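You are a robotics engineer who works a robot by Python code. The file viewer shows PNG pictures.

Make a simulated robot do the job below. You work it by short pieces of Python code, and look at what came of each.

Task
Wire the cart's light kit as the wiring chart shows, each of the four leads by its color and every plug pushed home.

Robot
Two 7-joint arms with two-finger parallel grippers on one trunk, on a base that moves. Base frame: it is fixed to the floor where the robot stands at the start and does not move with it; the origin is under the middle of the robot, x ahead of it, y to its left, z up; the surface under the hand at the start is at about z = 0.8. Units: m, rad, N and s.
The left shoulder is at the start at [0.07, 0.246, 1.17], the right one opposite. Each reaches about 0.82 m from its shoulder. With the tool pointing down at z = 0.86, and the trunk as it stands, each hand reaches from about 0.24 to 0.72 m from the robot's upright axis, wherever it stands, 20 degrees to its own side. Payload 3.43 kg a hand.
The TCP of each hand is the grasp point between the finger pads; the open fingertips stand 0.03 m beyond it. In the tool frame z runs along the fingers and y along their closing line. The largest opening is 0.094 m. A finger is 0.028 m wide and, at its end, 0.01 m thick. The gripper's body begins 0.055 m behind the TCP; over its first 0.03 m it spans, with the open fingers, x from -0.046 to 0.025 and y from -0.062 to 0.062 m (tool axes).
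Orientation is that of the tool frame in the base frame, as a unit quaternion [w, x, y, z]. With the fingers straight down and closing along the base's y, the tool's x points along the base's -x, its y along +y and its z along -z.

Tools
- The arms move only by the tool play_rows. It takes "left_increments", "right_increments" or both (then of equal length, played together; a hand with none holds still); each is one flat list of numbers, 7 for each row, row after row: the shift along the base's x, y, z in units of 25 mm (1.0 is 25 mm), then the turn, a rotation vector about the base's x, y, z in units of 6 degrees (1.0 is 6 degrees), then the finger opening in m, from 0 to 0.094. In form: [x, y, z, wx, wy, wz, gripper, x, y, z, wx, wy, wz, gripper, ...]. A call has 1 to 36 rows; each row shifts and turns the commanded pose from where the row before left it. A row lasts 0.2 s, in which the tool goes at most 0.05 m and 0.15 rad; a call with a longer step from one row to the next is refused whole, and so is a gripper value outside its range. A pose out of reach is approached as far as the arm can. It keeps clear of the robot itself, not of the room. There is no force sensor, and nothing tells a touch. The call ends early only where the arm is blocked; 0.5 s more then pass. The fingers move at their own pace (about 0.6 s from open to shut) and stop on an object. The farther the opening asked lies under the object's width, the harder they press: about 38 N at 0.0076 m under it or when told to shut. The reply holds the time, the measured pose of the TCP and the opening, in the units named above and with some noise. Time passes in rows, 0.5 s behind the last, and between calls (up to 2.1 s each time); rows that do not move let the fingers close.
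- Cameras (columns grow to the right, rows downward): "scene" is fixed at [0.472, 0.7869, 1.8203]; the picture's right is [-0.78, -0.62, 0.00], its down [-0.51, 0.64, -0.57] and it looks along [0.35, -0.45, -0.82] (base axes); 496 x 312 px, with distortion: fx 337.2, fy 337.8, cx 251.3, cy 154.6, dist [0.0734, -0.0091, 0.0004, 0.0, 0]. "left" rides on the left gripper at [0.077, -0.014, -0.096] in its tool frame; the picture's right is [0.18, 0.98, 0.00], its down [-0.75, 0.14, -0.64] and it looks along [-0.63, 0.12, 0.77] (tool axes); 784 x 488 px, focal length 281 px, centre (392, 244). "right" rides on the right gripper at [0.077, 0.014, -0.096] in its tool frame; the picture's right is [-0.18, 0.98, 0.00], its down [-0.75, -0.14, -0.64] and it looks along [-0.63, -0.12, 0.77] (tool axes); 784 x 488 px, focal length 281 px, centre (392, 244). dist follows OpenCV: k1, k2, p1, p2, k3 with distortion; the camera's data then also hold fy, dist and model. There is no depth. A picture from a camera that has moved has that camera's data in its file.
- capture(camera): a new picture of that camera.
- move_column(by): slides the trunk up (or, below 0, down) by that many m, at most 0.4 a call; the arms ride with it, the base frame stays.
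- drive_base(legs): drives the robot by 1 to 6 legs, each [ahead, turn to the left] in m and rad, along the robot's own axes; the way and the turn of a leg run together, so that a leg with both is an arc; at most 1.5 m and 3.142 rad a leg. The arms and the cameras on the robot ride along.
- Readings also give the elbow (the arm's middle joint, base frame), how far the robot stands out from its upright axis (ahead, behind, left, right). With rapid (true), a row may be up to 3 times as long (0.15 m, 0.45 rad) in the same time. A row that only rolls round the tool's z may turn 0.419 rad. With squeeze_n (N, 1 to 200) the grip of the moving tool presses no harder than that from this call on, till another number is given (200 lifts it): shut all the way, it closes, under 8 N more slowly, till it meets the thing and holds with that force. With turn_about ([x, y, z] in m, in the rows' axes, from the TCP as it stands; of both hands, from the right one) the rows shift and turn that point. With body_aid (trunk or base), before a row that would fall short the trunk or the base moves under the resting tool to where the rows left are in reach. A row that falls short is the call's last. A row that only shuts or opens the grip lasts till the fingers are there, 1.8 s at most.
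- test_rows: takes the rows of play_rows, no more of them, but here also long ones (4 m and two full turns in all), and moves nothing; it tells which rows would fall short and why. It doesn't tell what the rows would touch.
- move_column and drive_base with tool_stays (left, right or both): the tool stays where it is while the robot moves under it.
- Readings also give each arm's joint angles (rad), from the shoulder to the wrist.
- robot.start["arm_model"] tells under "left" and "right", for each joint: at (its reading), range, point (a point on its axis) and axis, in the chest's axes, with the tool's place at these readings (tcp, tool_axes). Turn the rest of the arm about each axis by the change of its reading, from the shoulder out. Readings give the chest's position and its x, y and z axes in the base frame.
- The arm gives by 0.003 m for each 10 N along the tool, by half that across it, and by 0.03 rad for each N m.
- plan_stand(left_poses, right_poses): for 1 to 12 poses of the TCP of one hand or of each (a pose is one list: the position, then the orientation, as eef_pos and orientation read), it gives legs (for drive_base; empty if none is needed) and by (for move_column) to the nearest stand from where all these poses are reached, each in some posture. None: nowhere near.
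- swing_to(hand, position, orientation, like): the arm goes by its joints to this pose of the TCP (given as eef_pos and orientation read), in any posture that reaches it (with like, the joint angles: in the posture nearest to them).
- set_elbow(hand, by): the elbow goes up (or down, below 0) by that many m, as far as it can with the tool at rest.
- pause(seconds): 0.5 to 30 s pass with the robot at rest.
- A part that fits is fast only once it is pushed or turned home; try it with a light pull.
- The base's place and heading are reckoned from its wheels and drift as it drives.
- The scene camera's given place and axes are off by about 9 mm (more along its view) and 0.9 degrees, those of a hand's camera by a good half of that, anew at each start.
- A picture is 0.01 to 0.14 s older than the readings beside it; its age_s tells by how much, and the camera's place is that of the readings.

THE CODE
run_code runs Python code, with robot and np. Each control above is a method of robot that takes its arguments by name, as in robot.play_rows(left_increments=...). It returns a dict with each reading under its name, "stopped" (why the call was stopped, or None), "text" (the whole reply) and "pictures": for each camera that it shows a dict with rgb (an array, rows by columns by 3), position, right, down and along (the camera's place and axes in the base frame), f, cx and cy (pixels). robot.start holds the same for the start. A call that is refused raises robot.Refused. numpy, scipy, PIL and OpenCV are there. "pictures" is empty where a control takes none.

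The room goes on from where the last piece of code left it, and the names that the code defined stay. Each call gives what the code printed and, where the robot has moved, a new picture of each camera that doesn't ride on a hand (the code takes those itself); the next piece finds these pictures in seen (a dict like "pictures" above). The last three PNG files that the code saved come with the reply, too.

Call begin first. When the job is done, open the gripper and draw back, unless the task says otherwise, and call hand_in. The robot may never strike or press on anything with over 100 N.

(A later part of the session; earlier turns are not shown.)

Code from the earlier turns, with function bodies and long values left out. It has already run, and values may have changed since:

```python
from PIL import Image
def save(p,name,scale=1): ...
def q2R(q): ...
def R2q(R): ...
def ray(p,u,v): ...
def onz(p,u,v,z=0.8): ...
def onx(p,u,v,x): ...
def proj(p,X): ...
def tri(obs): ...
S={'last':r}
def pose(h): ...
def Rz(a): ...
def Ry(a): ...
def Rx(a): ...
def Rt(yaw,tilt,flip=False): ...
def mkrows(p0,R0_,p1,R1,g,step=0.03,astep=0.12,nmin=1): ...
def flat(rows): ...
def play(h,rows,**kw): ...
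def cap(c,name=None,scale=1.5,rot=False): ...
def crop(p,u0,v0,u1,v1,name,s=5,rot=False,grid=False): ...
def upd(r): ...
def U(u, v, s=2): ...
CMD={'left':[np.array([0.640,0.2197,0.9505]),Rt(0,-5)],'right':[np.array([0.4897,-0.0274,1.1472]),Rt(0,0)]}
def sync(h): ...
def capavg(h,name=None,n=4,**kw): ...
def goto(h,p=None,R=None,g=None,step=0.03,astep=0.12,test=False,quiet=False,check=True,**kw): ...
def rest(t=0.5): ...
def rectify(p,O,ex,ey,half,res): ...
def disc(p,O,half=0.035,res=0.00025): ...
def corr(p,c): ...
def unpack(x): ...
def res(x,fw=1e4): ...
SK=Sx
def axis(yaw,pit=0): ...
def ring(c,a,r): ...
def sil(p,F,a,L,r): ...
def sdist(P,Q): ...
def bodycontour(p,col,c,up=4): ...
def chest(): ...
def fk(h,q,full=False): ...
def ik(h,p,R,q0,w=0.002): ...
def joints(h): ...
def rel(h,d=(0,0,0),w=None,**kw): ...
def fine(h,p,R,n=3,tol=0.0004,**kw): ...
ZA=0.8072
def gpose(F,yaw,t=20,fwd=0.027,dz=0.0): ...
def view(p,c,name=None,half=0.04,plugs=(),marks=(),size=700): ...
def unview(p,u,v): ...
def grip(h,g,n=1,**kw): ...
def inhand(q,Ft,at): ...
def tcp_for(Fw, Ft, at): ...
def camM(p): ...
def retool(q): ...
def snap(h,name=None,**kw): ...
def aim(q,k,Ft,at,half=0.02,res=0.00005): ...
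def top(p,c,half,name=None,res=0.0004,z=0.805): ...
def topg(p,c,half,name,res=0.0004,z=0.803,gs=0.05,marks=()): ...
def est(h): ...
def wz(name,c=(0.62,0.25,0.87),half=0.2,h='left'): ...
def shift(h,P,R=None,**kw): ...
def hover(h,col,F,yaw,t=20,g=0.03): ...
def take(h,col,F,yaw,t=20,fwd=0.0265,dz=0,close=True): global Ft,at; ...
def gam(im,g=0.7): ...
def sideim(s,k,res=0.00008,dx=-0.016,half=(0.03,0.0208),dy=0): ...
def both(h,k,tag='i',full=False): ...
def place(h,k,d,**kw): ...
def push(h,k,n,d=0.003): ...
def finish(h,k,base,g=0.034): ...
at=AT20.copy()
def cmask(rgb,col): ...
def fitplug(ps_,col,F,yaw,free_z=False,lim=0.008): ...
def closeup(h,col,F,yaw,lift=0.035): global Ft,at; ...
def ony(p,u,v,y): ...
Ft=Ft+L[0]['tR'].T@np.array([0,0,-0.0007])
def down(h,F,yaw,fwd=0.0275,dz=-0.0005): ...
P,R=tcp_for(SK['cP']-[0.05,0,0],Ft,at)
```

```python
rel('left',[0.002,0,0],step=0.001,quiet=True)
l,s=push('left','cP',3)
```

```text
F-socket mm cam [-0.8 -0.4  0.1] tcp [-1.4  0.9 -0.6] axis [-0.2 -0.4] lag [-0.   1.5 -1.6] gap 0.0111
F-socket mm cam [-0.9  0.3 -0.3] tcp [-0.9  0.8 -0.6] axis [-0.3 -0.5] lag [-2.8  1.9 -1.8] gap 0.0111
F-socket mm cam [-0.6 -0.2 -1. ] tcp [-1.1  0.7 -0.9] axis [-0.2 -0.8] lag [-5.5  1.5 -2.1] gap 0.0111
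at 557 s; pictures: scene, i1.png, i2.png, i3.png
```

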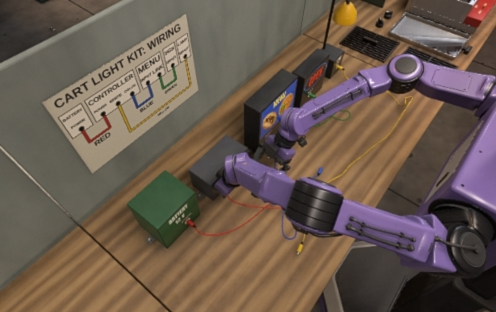

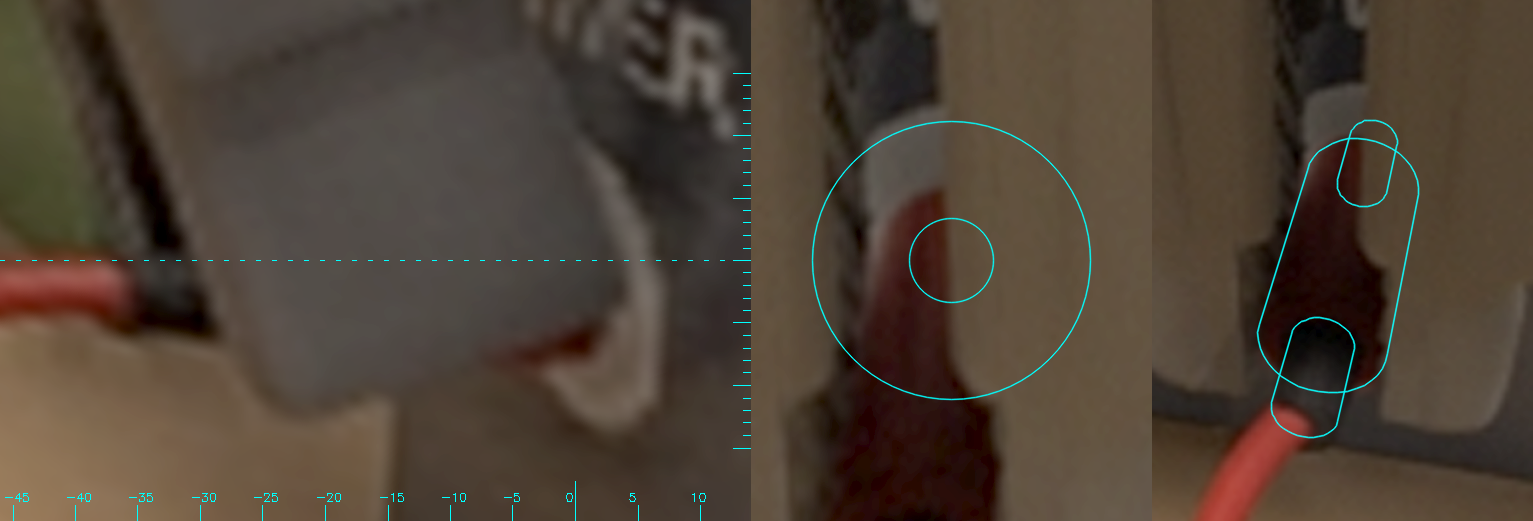

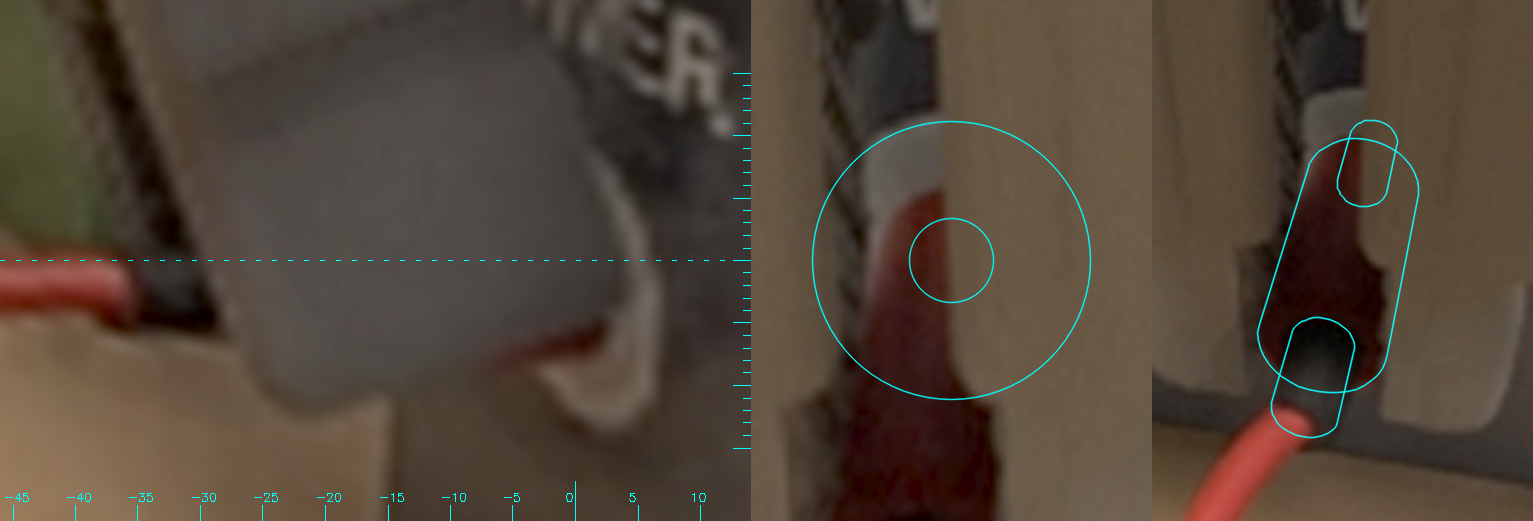

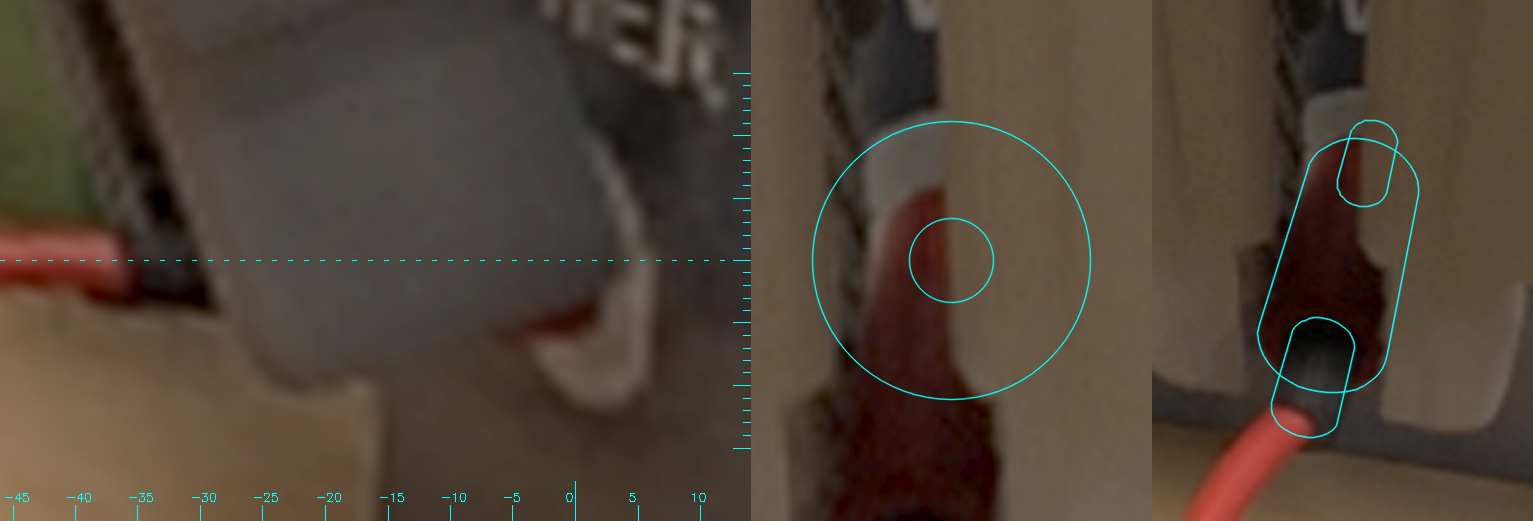

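```python
def finish(h,k,base,g=0.03,extra=0.003):
    if extra: rel(h,[extra,0,0],step=0.001,quiet=True)
    l,s=both(h,k,'i1')
    lag=(est(h)-CMD[h][0])[0]-base
    rel(h,[lag-0.002,0,0],step=0.002,quiet=True); l,s=both(h,k,'i2')
    rel(h,[0.007,0,0],step=0.002,quiet=True); rel(h,[-0.005,0,0],step=0.0025,quiet=True)
    grip(h,g,2)
    rel(h,[-0.008,0,0.008],step=0.004,quiet=True); rel(h,[-0.027,0,0.03],step=0.01,quiet=True); rest()
    o='right' if h=='left' else 'left'
    l=snap(h); s=snap(o)
    Image.fromarray(np.hstack([sideim(s,k),gam(view(l,SK[k]-[0.012,0,0],size=521,half=0.03))])).save('i3.png')
finish('left','cP',0.0012,extra=0.0015)
```

```text
F-socket mm cam [-0.5 -0.3 -1.1] tcp [-1.   0.7 -0.7] axis [-0.2 -0.9] lag [-6.9  1.5 -2.1] gap 0.0111
F-socket mm cam [-1.   0.8  0.3] tcp [-1.   0.7 -0.8] axis [-0.1 -0.1] lag [ 2.6  2.  -1.8] gap 0.0111
left gap 0.0298 [0.8767 0.4026 0.8714]
at 564 s; pictures: scene, i1.png, i2.png, i3.png
```

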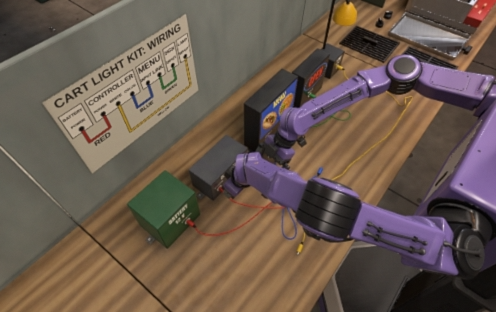

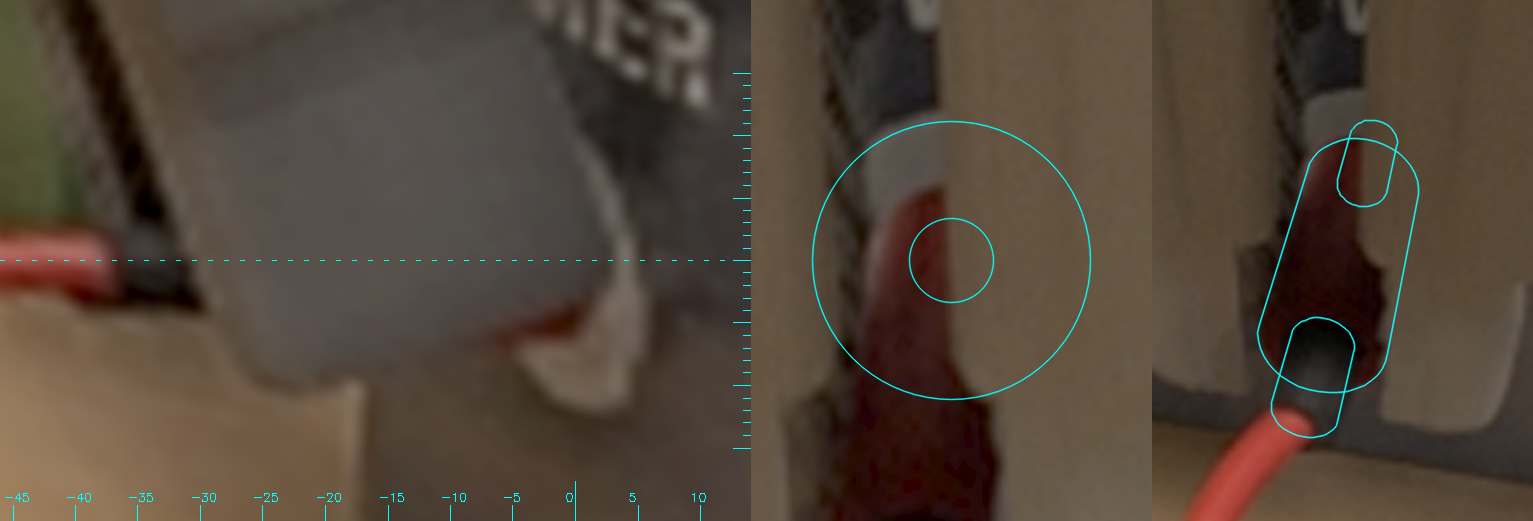

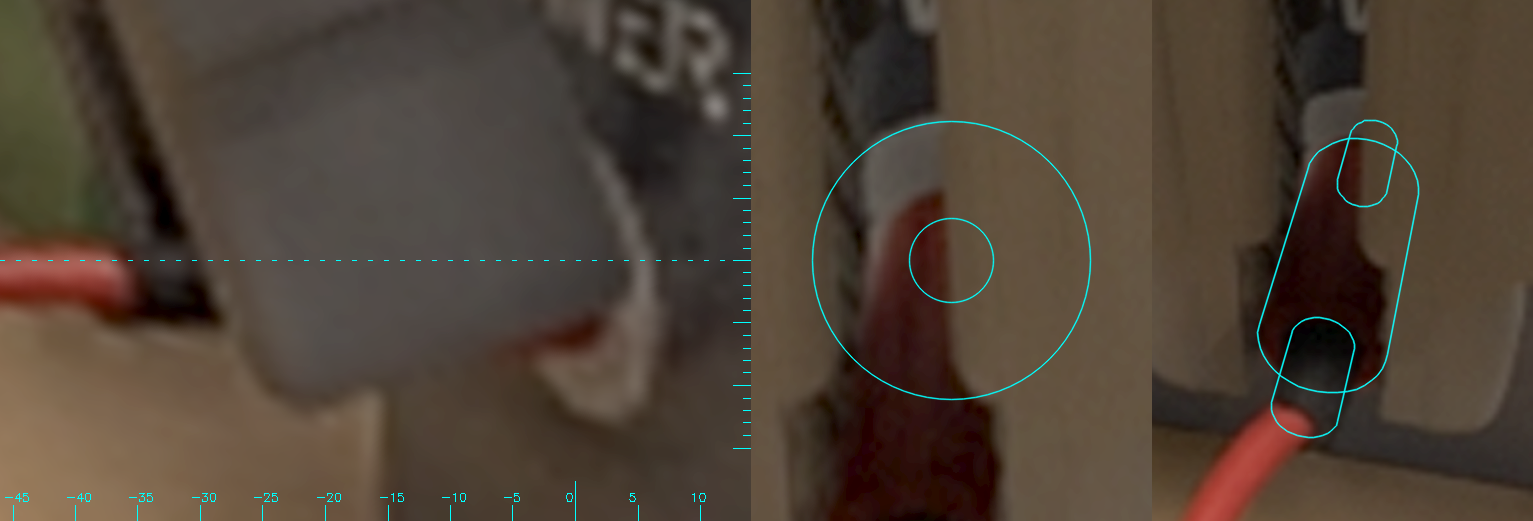

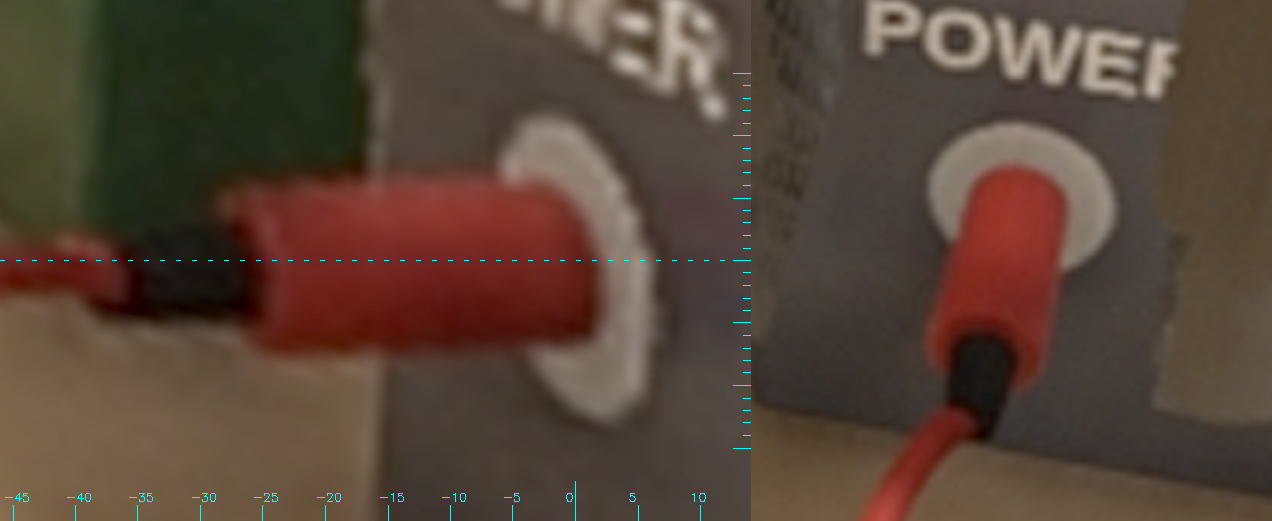

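```python
goto('right',[0.77,0.15,0.96],Rt(76,32),quiet=True); goto('right',[0.72,-0.12,1.0],Rt(70,30))
goto('left',[0.80,0.38,0.95],Rt(-20,20),quiet=True); goto('left',[0.78,0.18,0.94],Rt(-70,12),g=0.06); rest()
t9=snap('left','t9',rot=True)
topg(t9,(0.76,0.16),(0.12,0.12),'top',res=0.0003,z=ZA)
```

```text
right at [ 0.7219 -0.1255  1.0109] err [ 1.9 -5.5 10.9] ang [-0.06 -0.05  0.09] gap 0.0934
left at [0.7816 0.1803 0.9378] err [ 1.6  0.3 -2.2] ang [ 0.27  0.17 -0.2 ] gap 0.0603
at 572 s; pictures: scene, t9.png, top.png
```

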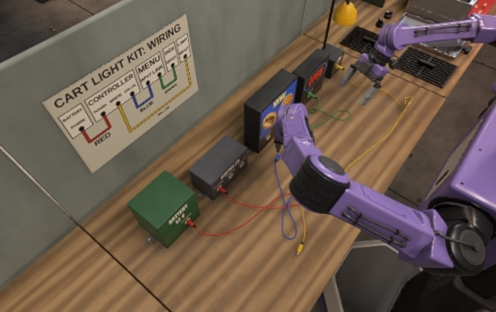

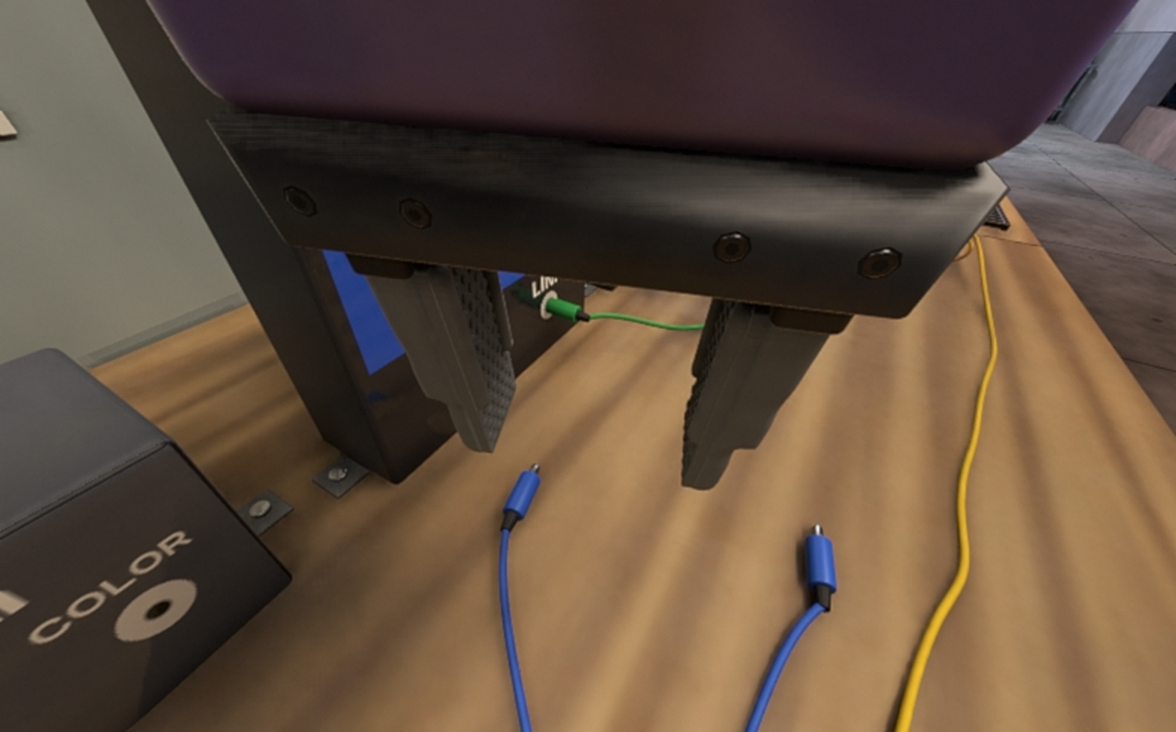

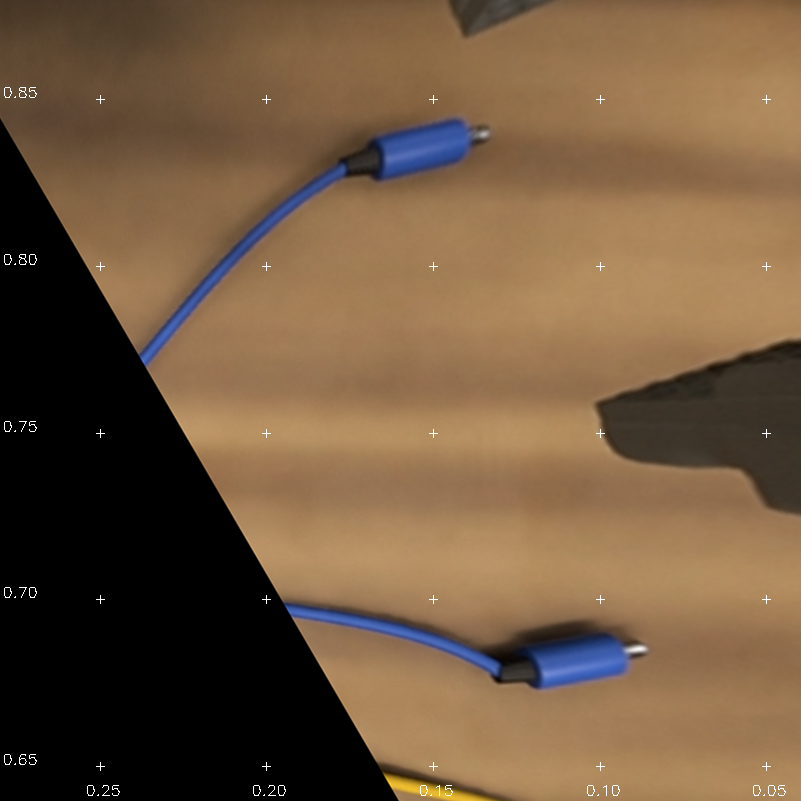

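```python
q=t9
for (u,v) in [(208,121),(290,244),(1008,188),(905,317),(232,104),(190,72),(148,0),(1050,118),(1137,0),(985,162)]:
    o,d=ray(q,*U(u,v,1.5)); o=q['tR'].T@(o-q['tp']); d=q['tR'].T@d
    print((u,v),[np.round((o+d*(x-o[0])/d[0])*1000,1) for x in(0.025,0.02)])
print('menu corner',onz(q,*U(398,483,1.5),0.8007),'ctl corner',onz(q,*U(291,578,1.5),0.8007))
F,yaw=fitplug([t9],'b',[0.838,0.141,ZA],-77)
```

```text
(208, 121) [array([ 25. ,  44.8, -76.3]), array([ 20. ,  50.7, -74. ])]
(290, 244) [array([ 25. ,  44.2, -58.6]), array([ 20. ,  50.1, -54.5])]
(1008, 188) [array([ 25. , -45.3, -76.4]), array([ 20. , -48.9, -74.2])]
(905, 317) [array([ 25. , -45.5, -58.7]), array([ 20. , -49.1, -54.6])]
(232, 104) [array([ 25. ,  39.8, -78.5]), array([ 20. ,  45.3, -76.5])]
(190, 72) [array([ 25. ,  42.9, -81.6]), array([ 20. ,  48.7, -79.9])]
(148, 0) [array([ 25. ,  42.6, -87.8]), array([ 20. ,  48.4, -86.8])]
(1050, 118) [array([ 25. , -44.2, -82.8]), array([ 20. , -47.7, -81.2])]
(1137, 0) [array([ 25. , -43.9, -90.7]), array([ 20. , -47.3, -90. ])]
(985, 162) [array([ 25. , -41.7, -78.7]), array([ 20. , -44.9, -76.7])]
menu corner [0.9056 0.1835 0.8007] ctl corner [0.9063 0.248  0.8007]
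b F [0.8381 0.1423 0.8072] yaw -76.9 r 5.59 rms 0.36
at 572 s; pictures: none, as the robot has not moved
```

```python
grip('left',0.028,2)
F,yaw=hover('left','b',F,yaw,g=0.028)
```

```text
left gap 0.0284 [0.7819 0.1802 0.9374]
b F [0.8386 0.1423 0.8072] yaw -77.4 r 5.97 rms 0.62
b F [0.8369 0.1421 0.8072] yaw -77.2 r 5.5 rms 0.79
b F [0.8378 0.1423 0.8072] yaw -78.7 r 5.87 rms 1.61
at 576 s; pictures: scene, h1.png, h2.png, v.png
```

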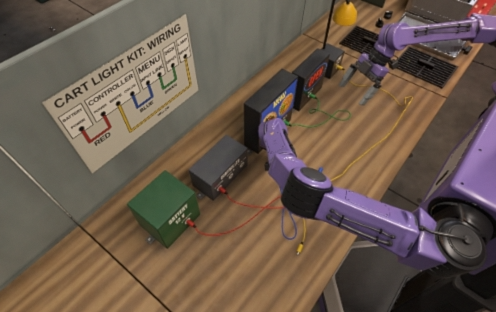

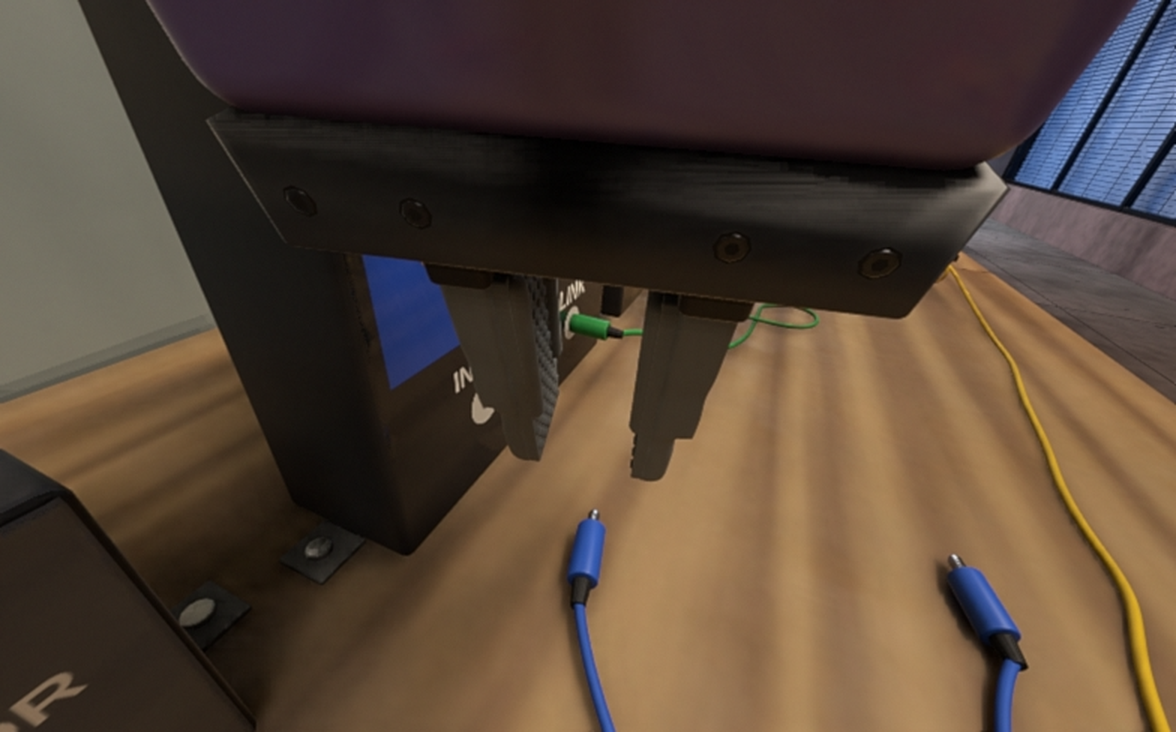

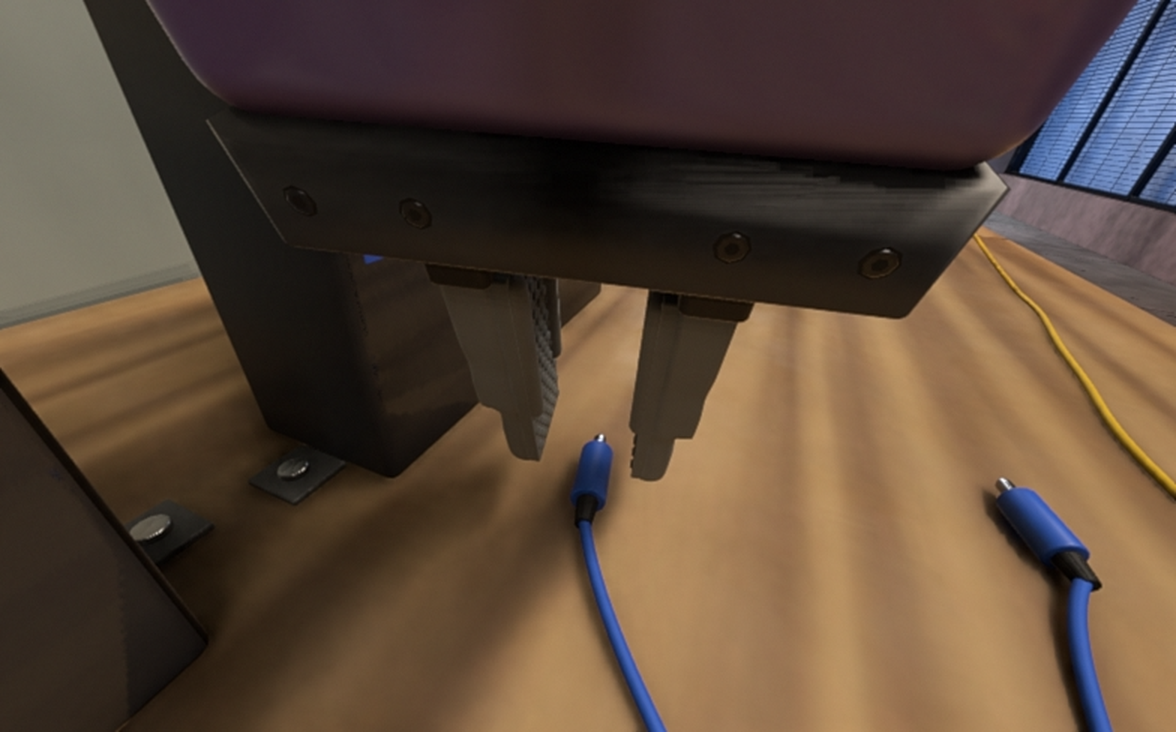

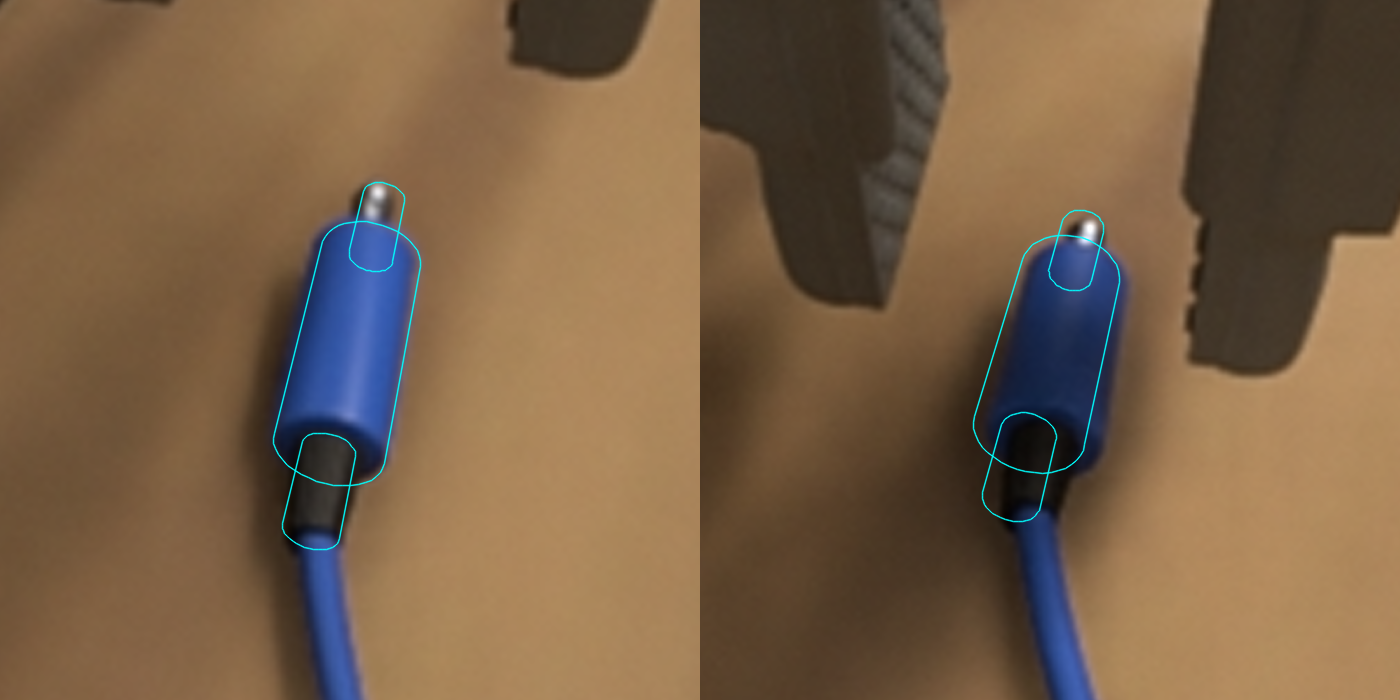

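```python
F=np.array([0.8378,0.1423,ZA]); yaw=-77.2
down('left',F,yaw); L=closeup('left','b',F,yaw)
```

```text
grasp err [-0.2 -0.1  1.3]
grasp err [ 0.4 -0.  -0. ]
b F [0.8381 0.1419 0.8072] yaw -78.0 r 5.48 rms 0.86
in tool [-0.0177 -0.      0.0338] [-0.9403 -0.0117  0.3401] fwd 0.0281011141984632
left gap 0.0173 [0.8313 0.1708 0.8333]
left gap 0.0114 [0.8315 0.1704 0.8334]
left at [0.8316 0.1685 0.8686] err [ 3.2  0.3 -1.4] ang [-0.31  0.   -0.23] gap 0.0114
at 583 s; pictures: scene, lift.png, v.png
```

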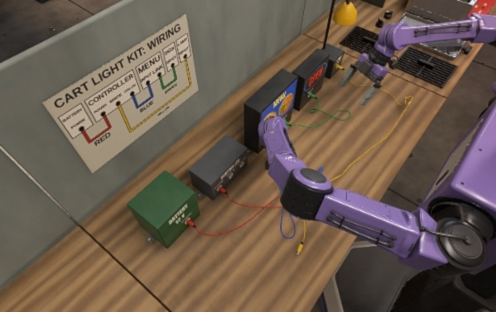

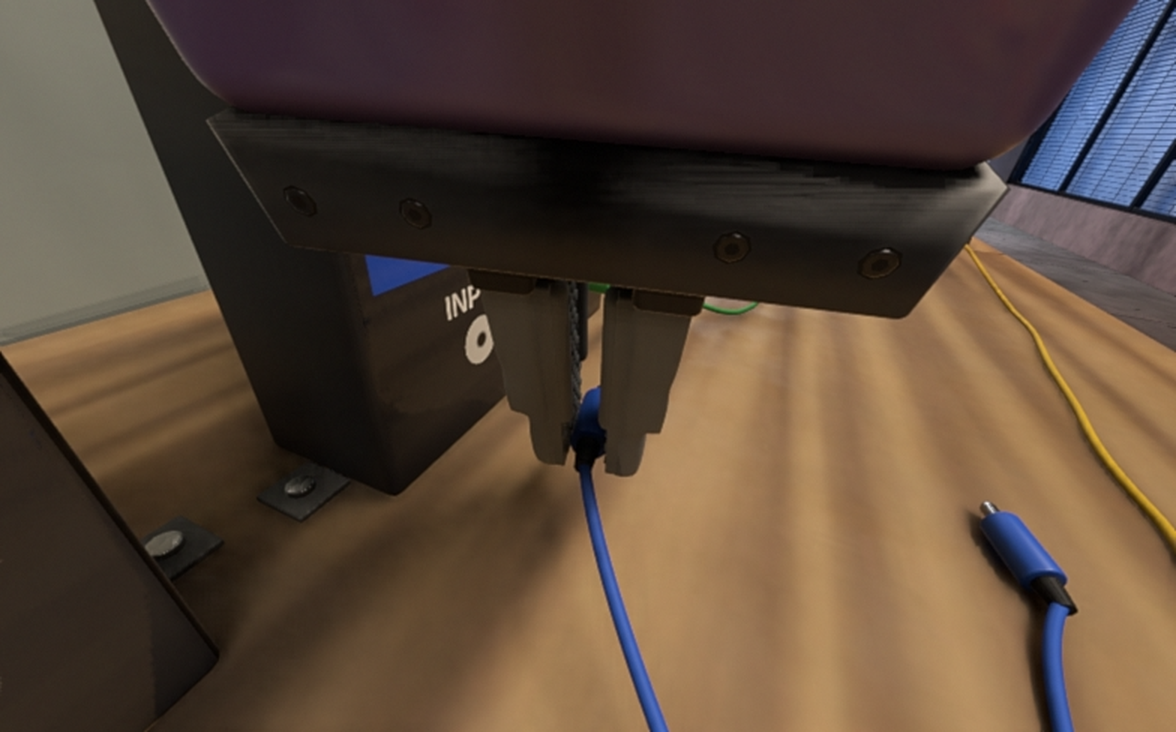

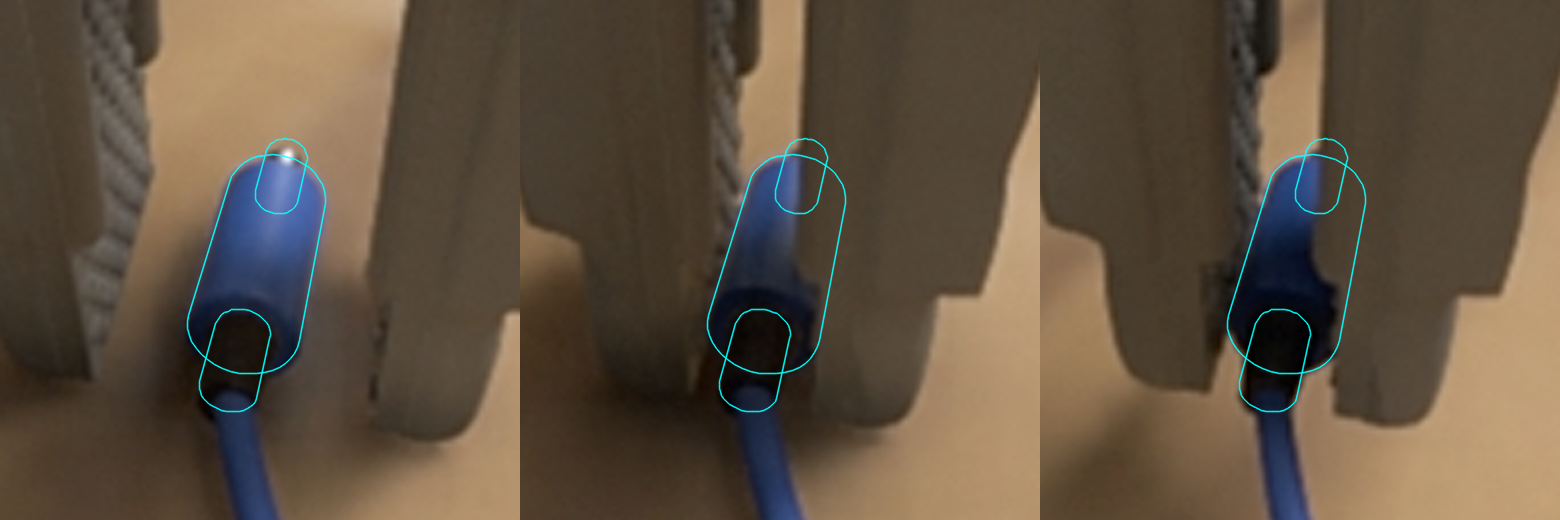

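```python
goto('left',[0.80,0.23,0.885],Rt(-50,20),step=0.012,astep=0.08,quiet=True)
P,R=tcp_for(SK['cC']-[0.05,0,0],Ft,at)
goto('left',P,R,step=0.012,astep=0.08)
goto('right',[0.78,0.05,0.95],Rt(76,32),quiet=True); goto('right',[0.803,0.155,0.885],Rt(76,32))
place('left','cC',0.025,step=0.01,quiet=True); place('left','cC',0.016,step=0.005,quiet=True); rest()
l,s=both('left','cC',full=True)
```

```text
left at [0.8269 0.283  0.8697] err [ 4.   2.1 -2.2] ang [ 0.04  0.19 -0.23] gap 0.0114
right at [0.8061 0.152  0.8963] err [ 3.1 -3.  11.3] ang [-0.32  0.18  0.27] gap 0.0934
F-socket mm cam [-15.1   1.5   0.2] tcp [-15.9   0.6   0.7] axis [ 0.  -0.2] lag [ 3.1  1.7 -2.8] gap 0.0114
at 593 s; pictures: scene, i_own.png, i_side.png, i.png
```

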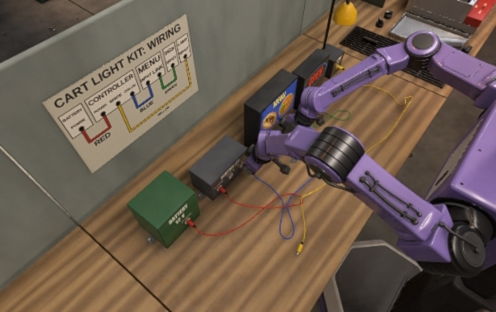

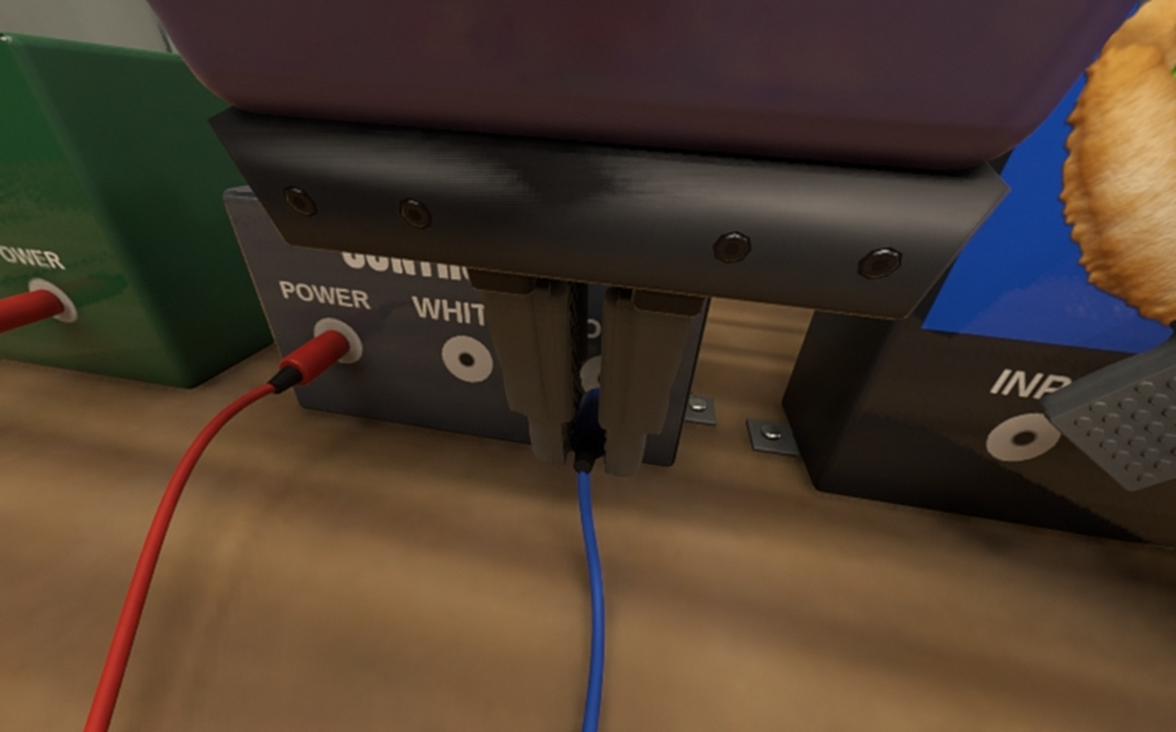

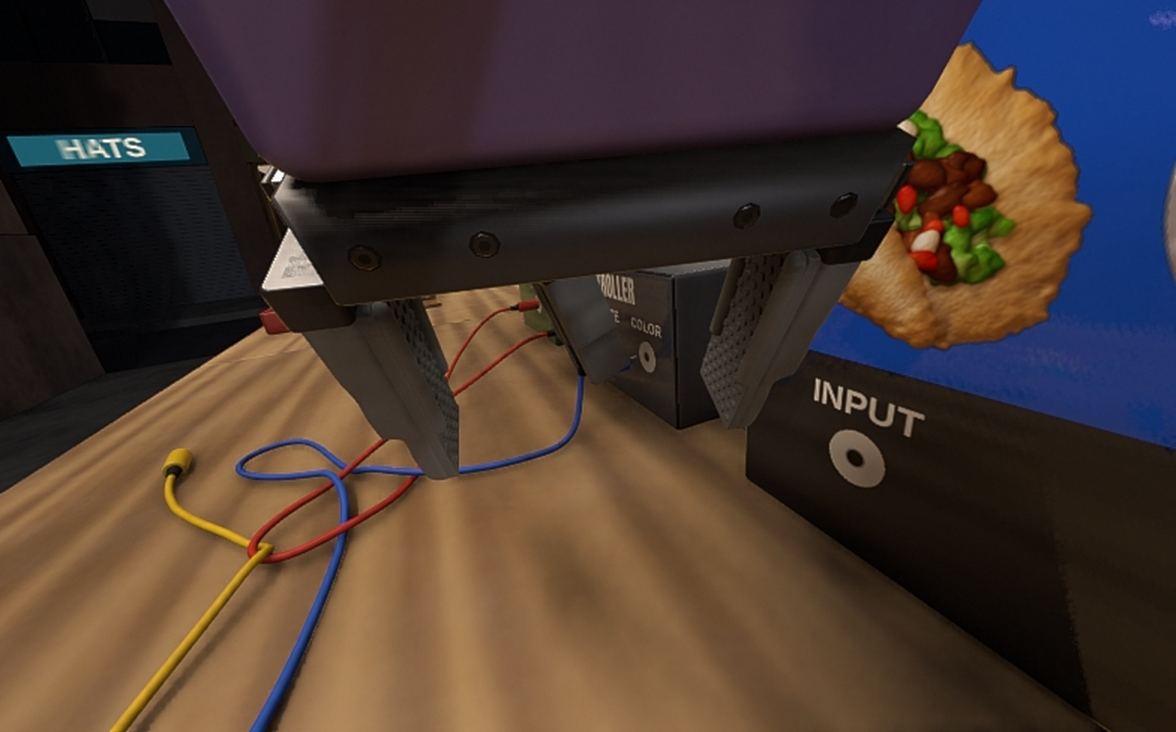

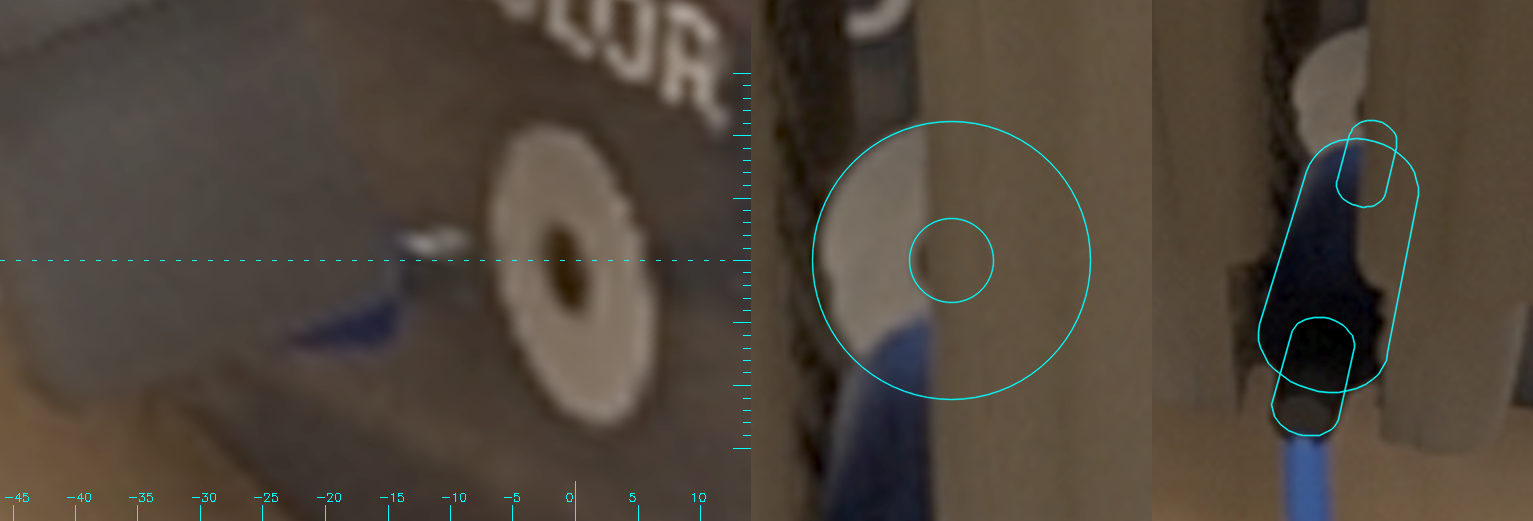

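```python
rel('left',[0.005,-0.0005,-0.0006],step=0.002,quiet=True); l,s=both('left','cC','i1')
rel('left',[0.005,0,0],step=0.0015,quiet=True); l,s=both('left','cC','i2')
```

```text
F-socket mm cam [-10.8   0.6  -0.2] tcp [-10.5  -0.4  -0.1] axis [ 0.1 -0.2] lag [ 3.   1.2 -2.8] gap 0.0114
F-socket mm cam [-7.3  0.2 -0.4] tcp [-7.7  0.9  0.2] axis [ 0.1 -0.4] lag [ 1.2  1.6 -2.6] gap 0.0114
at 595 s; pictures: scene, i1.png, i2.png
```

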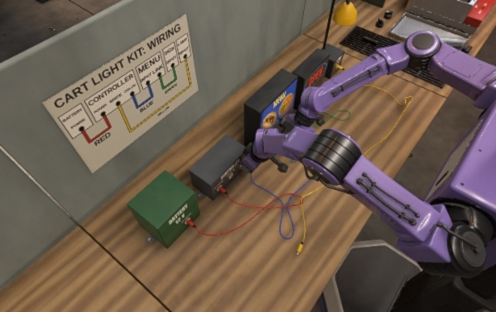

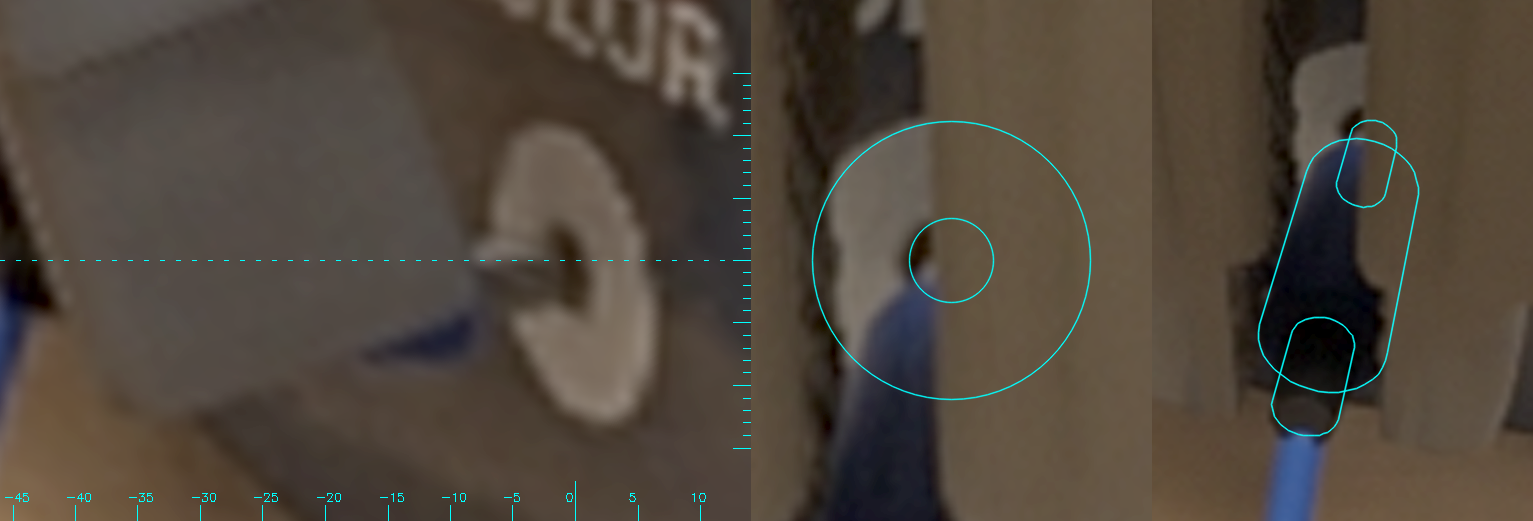

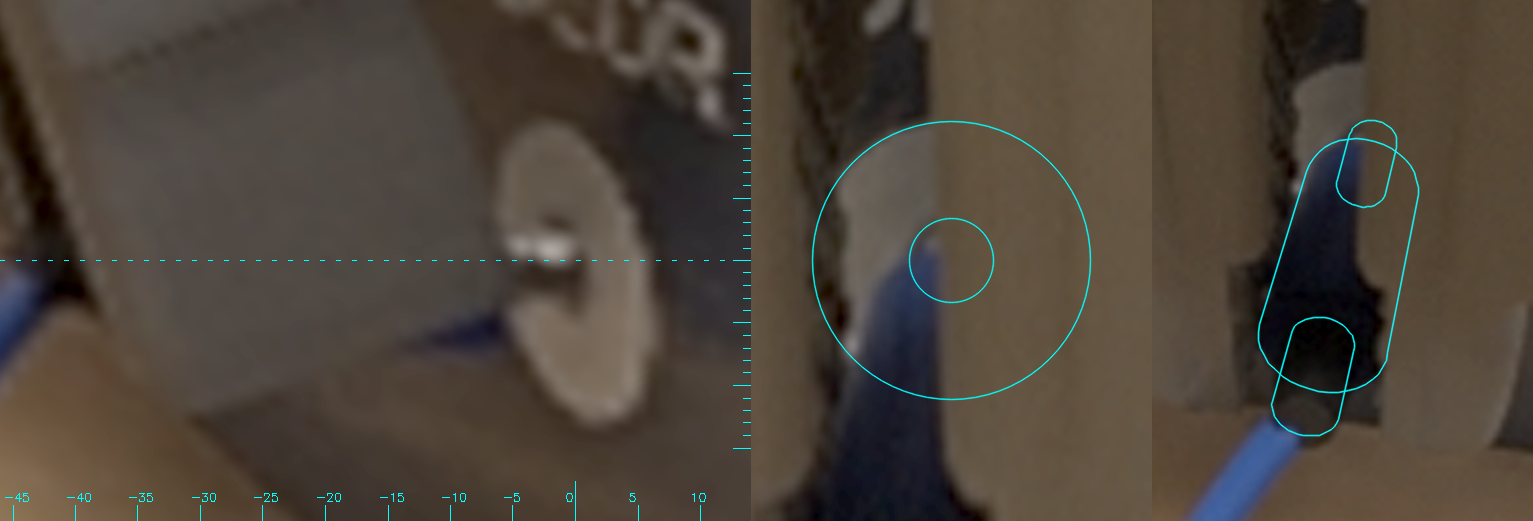

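```python
rel('left',[0.003,0,0],step=0.001,quiet=True)
l,s=push('left','cC',3)
```

```text
F-socket mm cam [-4.6  1.5 -0.6] tcp [-4.1  1.2  0.9] axis [ 0.2 -0.7] lag [-1.5  2.3 -2.3] gap 0.0114
F-socket mm cam [0.  0.3 0.1] tcp [-0.7  0.  -0.7] axis [ 0.1 -0.9] lag [-0.4  1.2 -2.6] gap 0.0114
F-socket mm cam [-0.6  0.6 -0.6] tcp [ 1.1  0.3 -0.9] axis [ 0.  -0.9] lag [-2.8  1.4 -3. ] gap 0.0114
at 599 s; pictures: scene, i1.png, i2.png, i3.png
```

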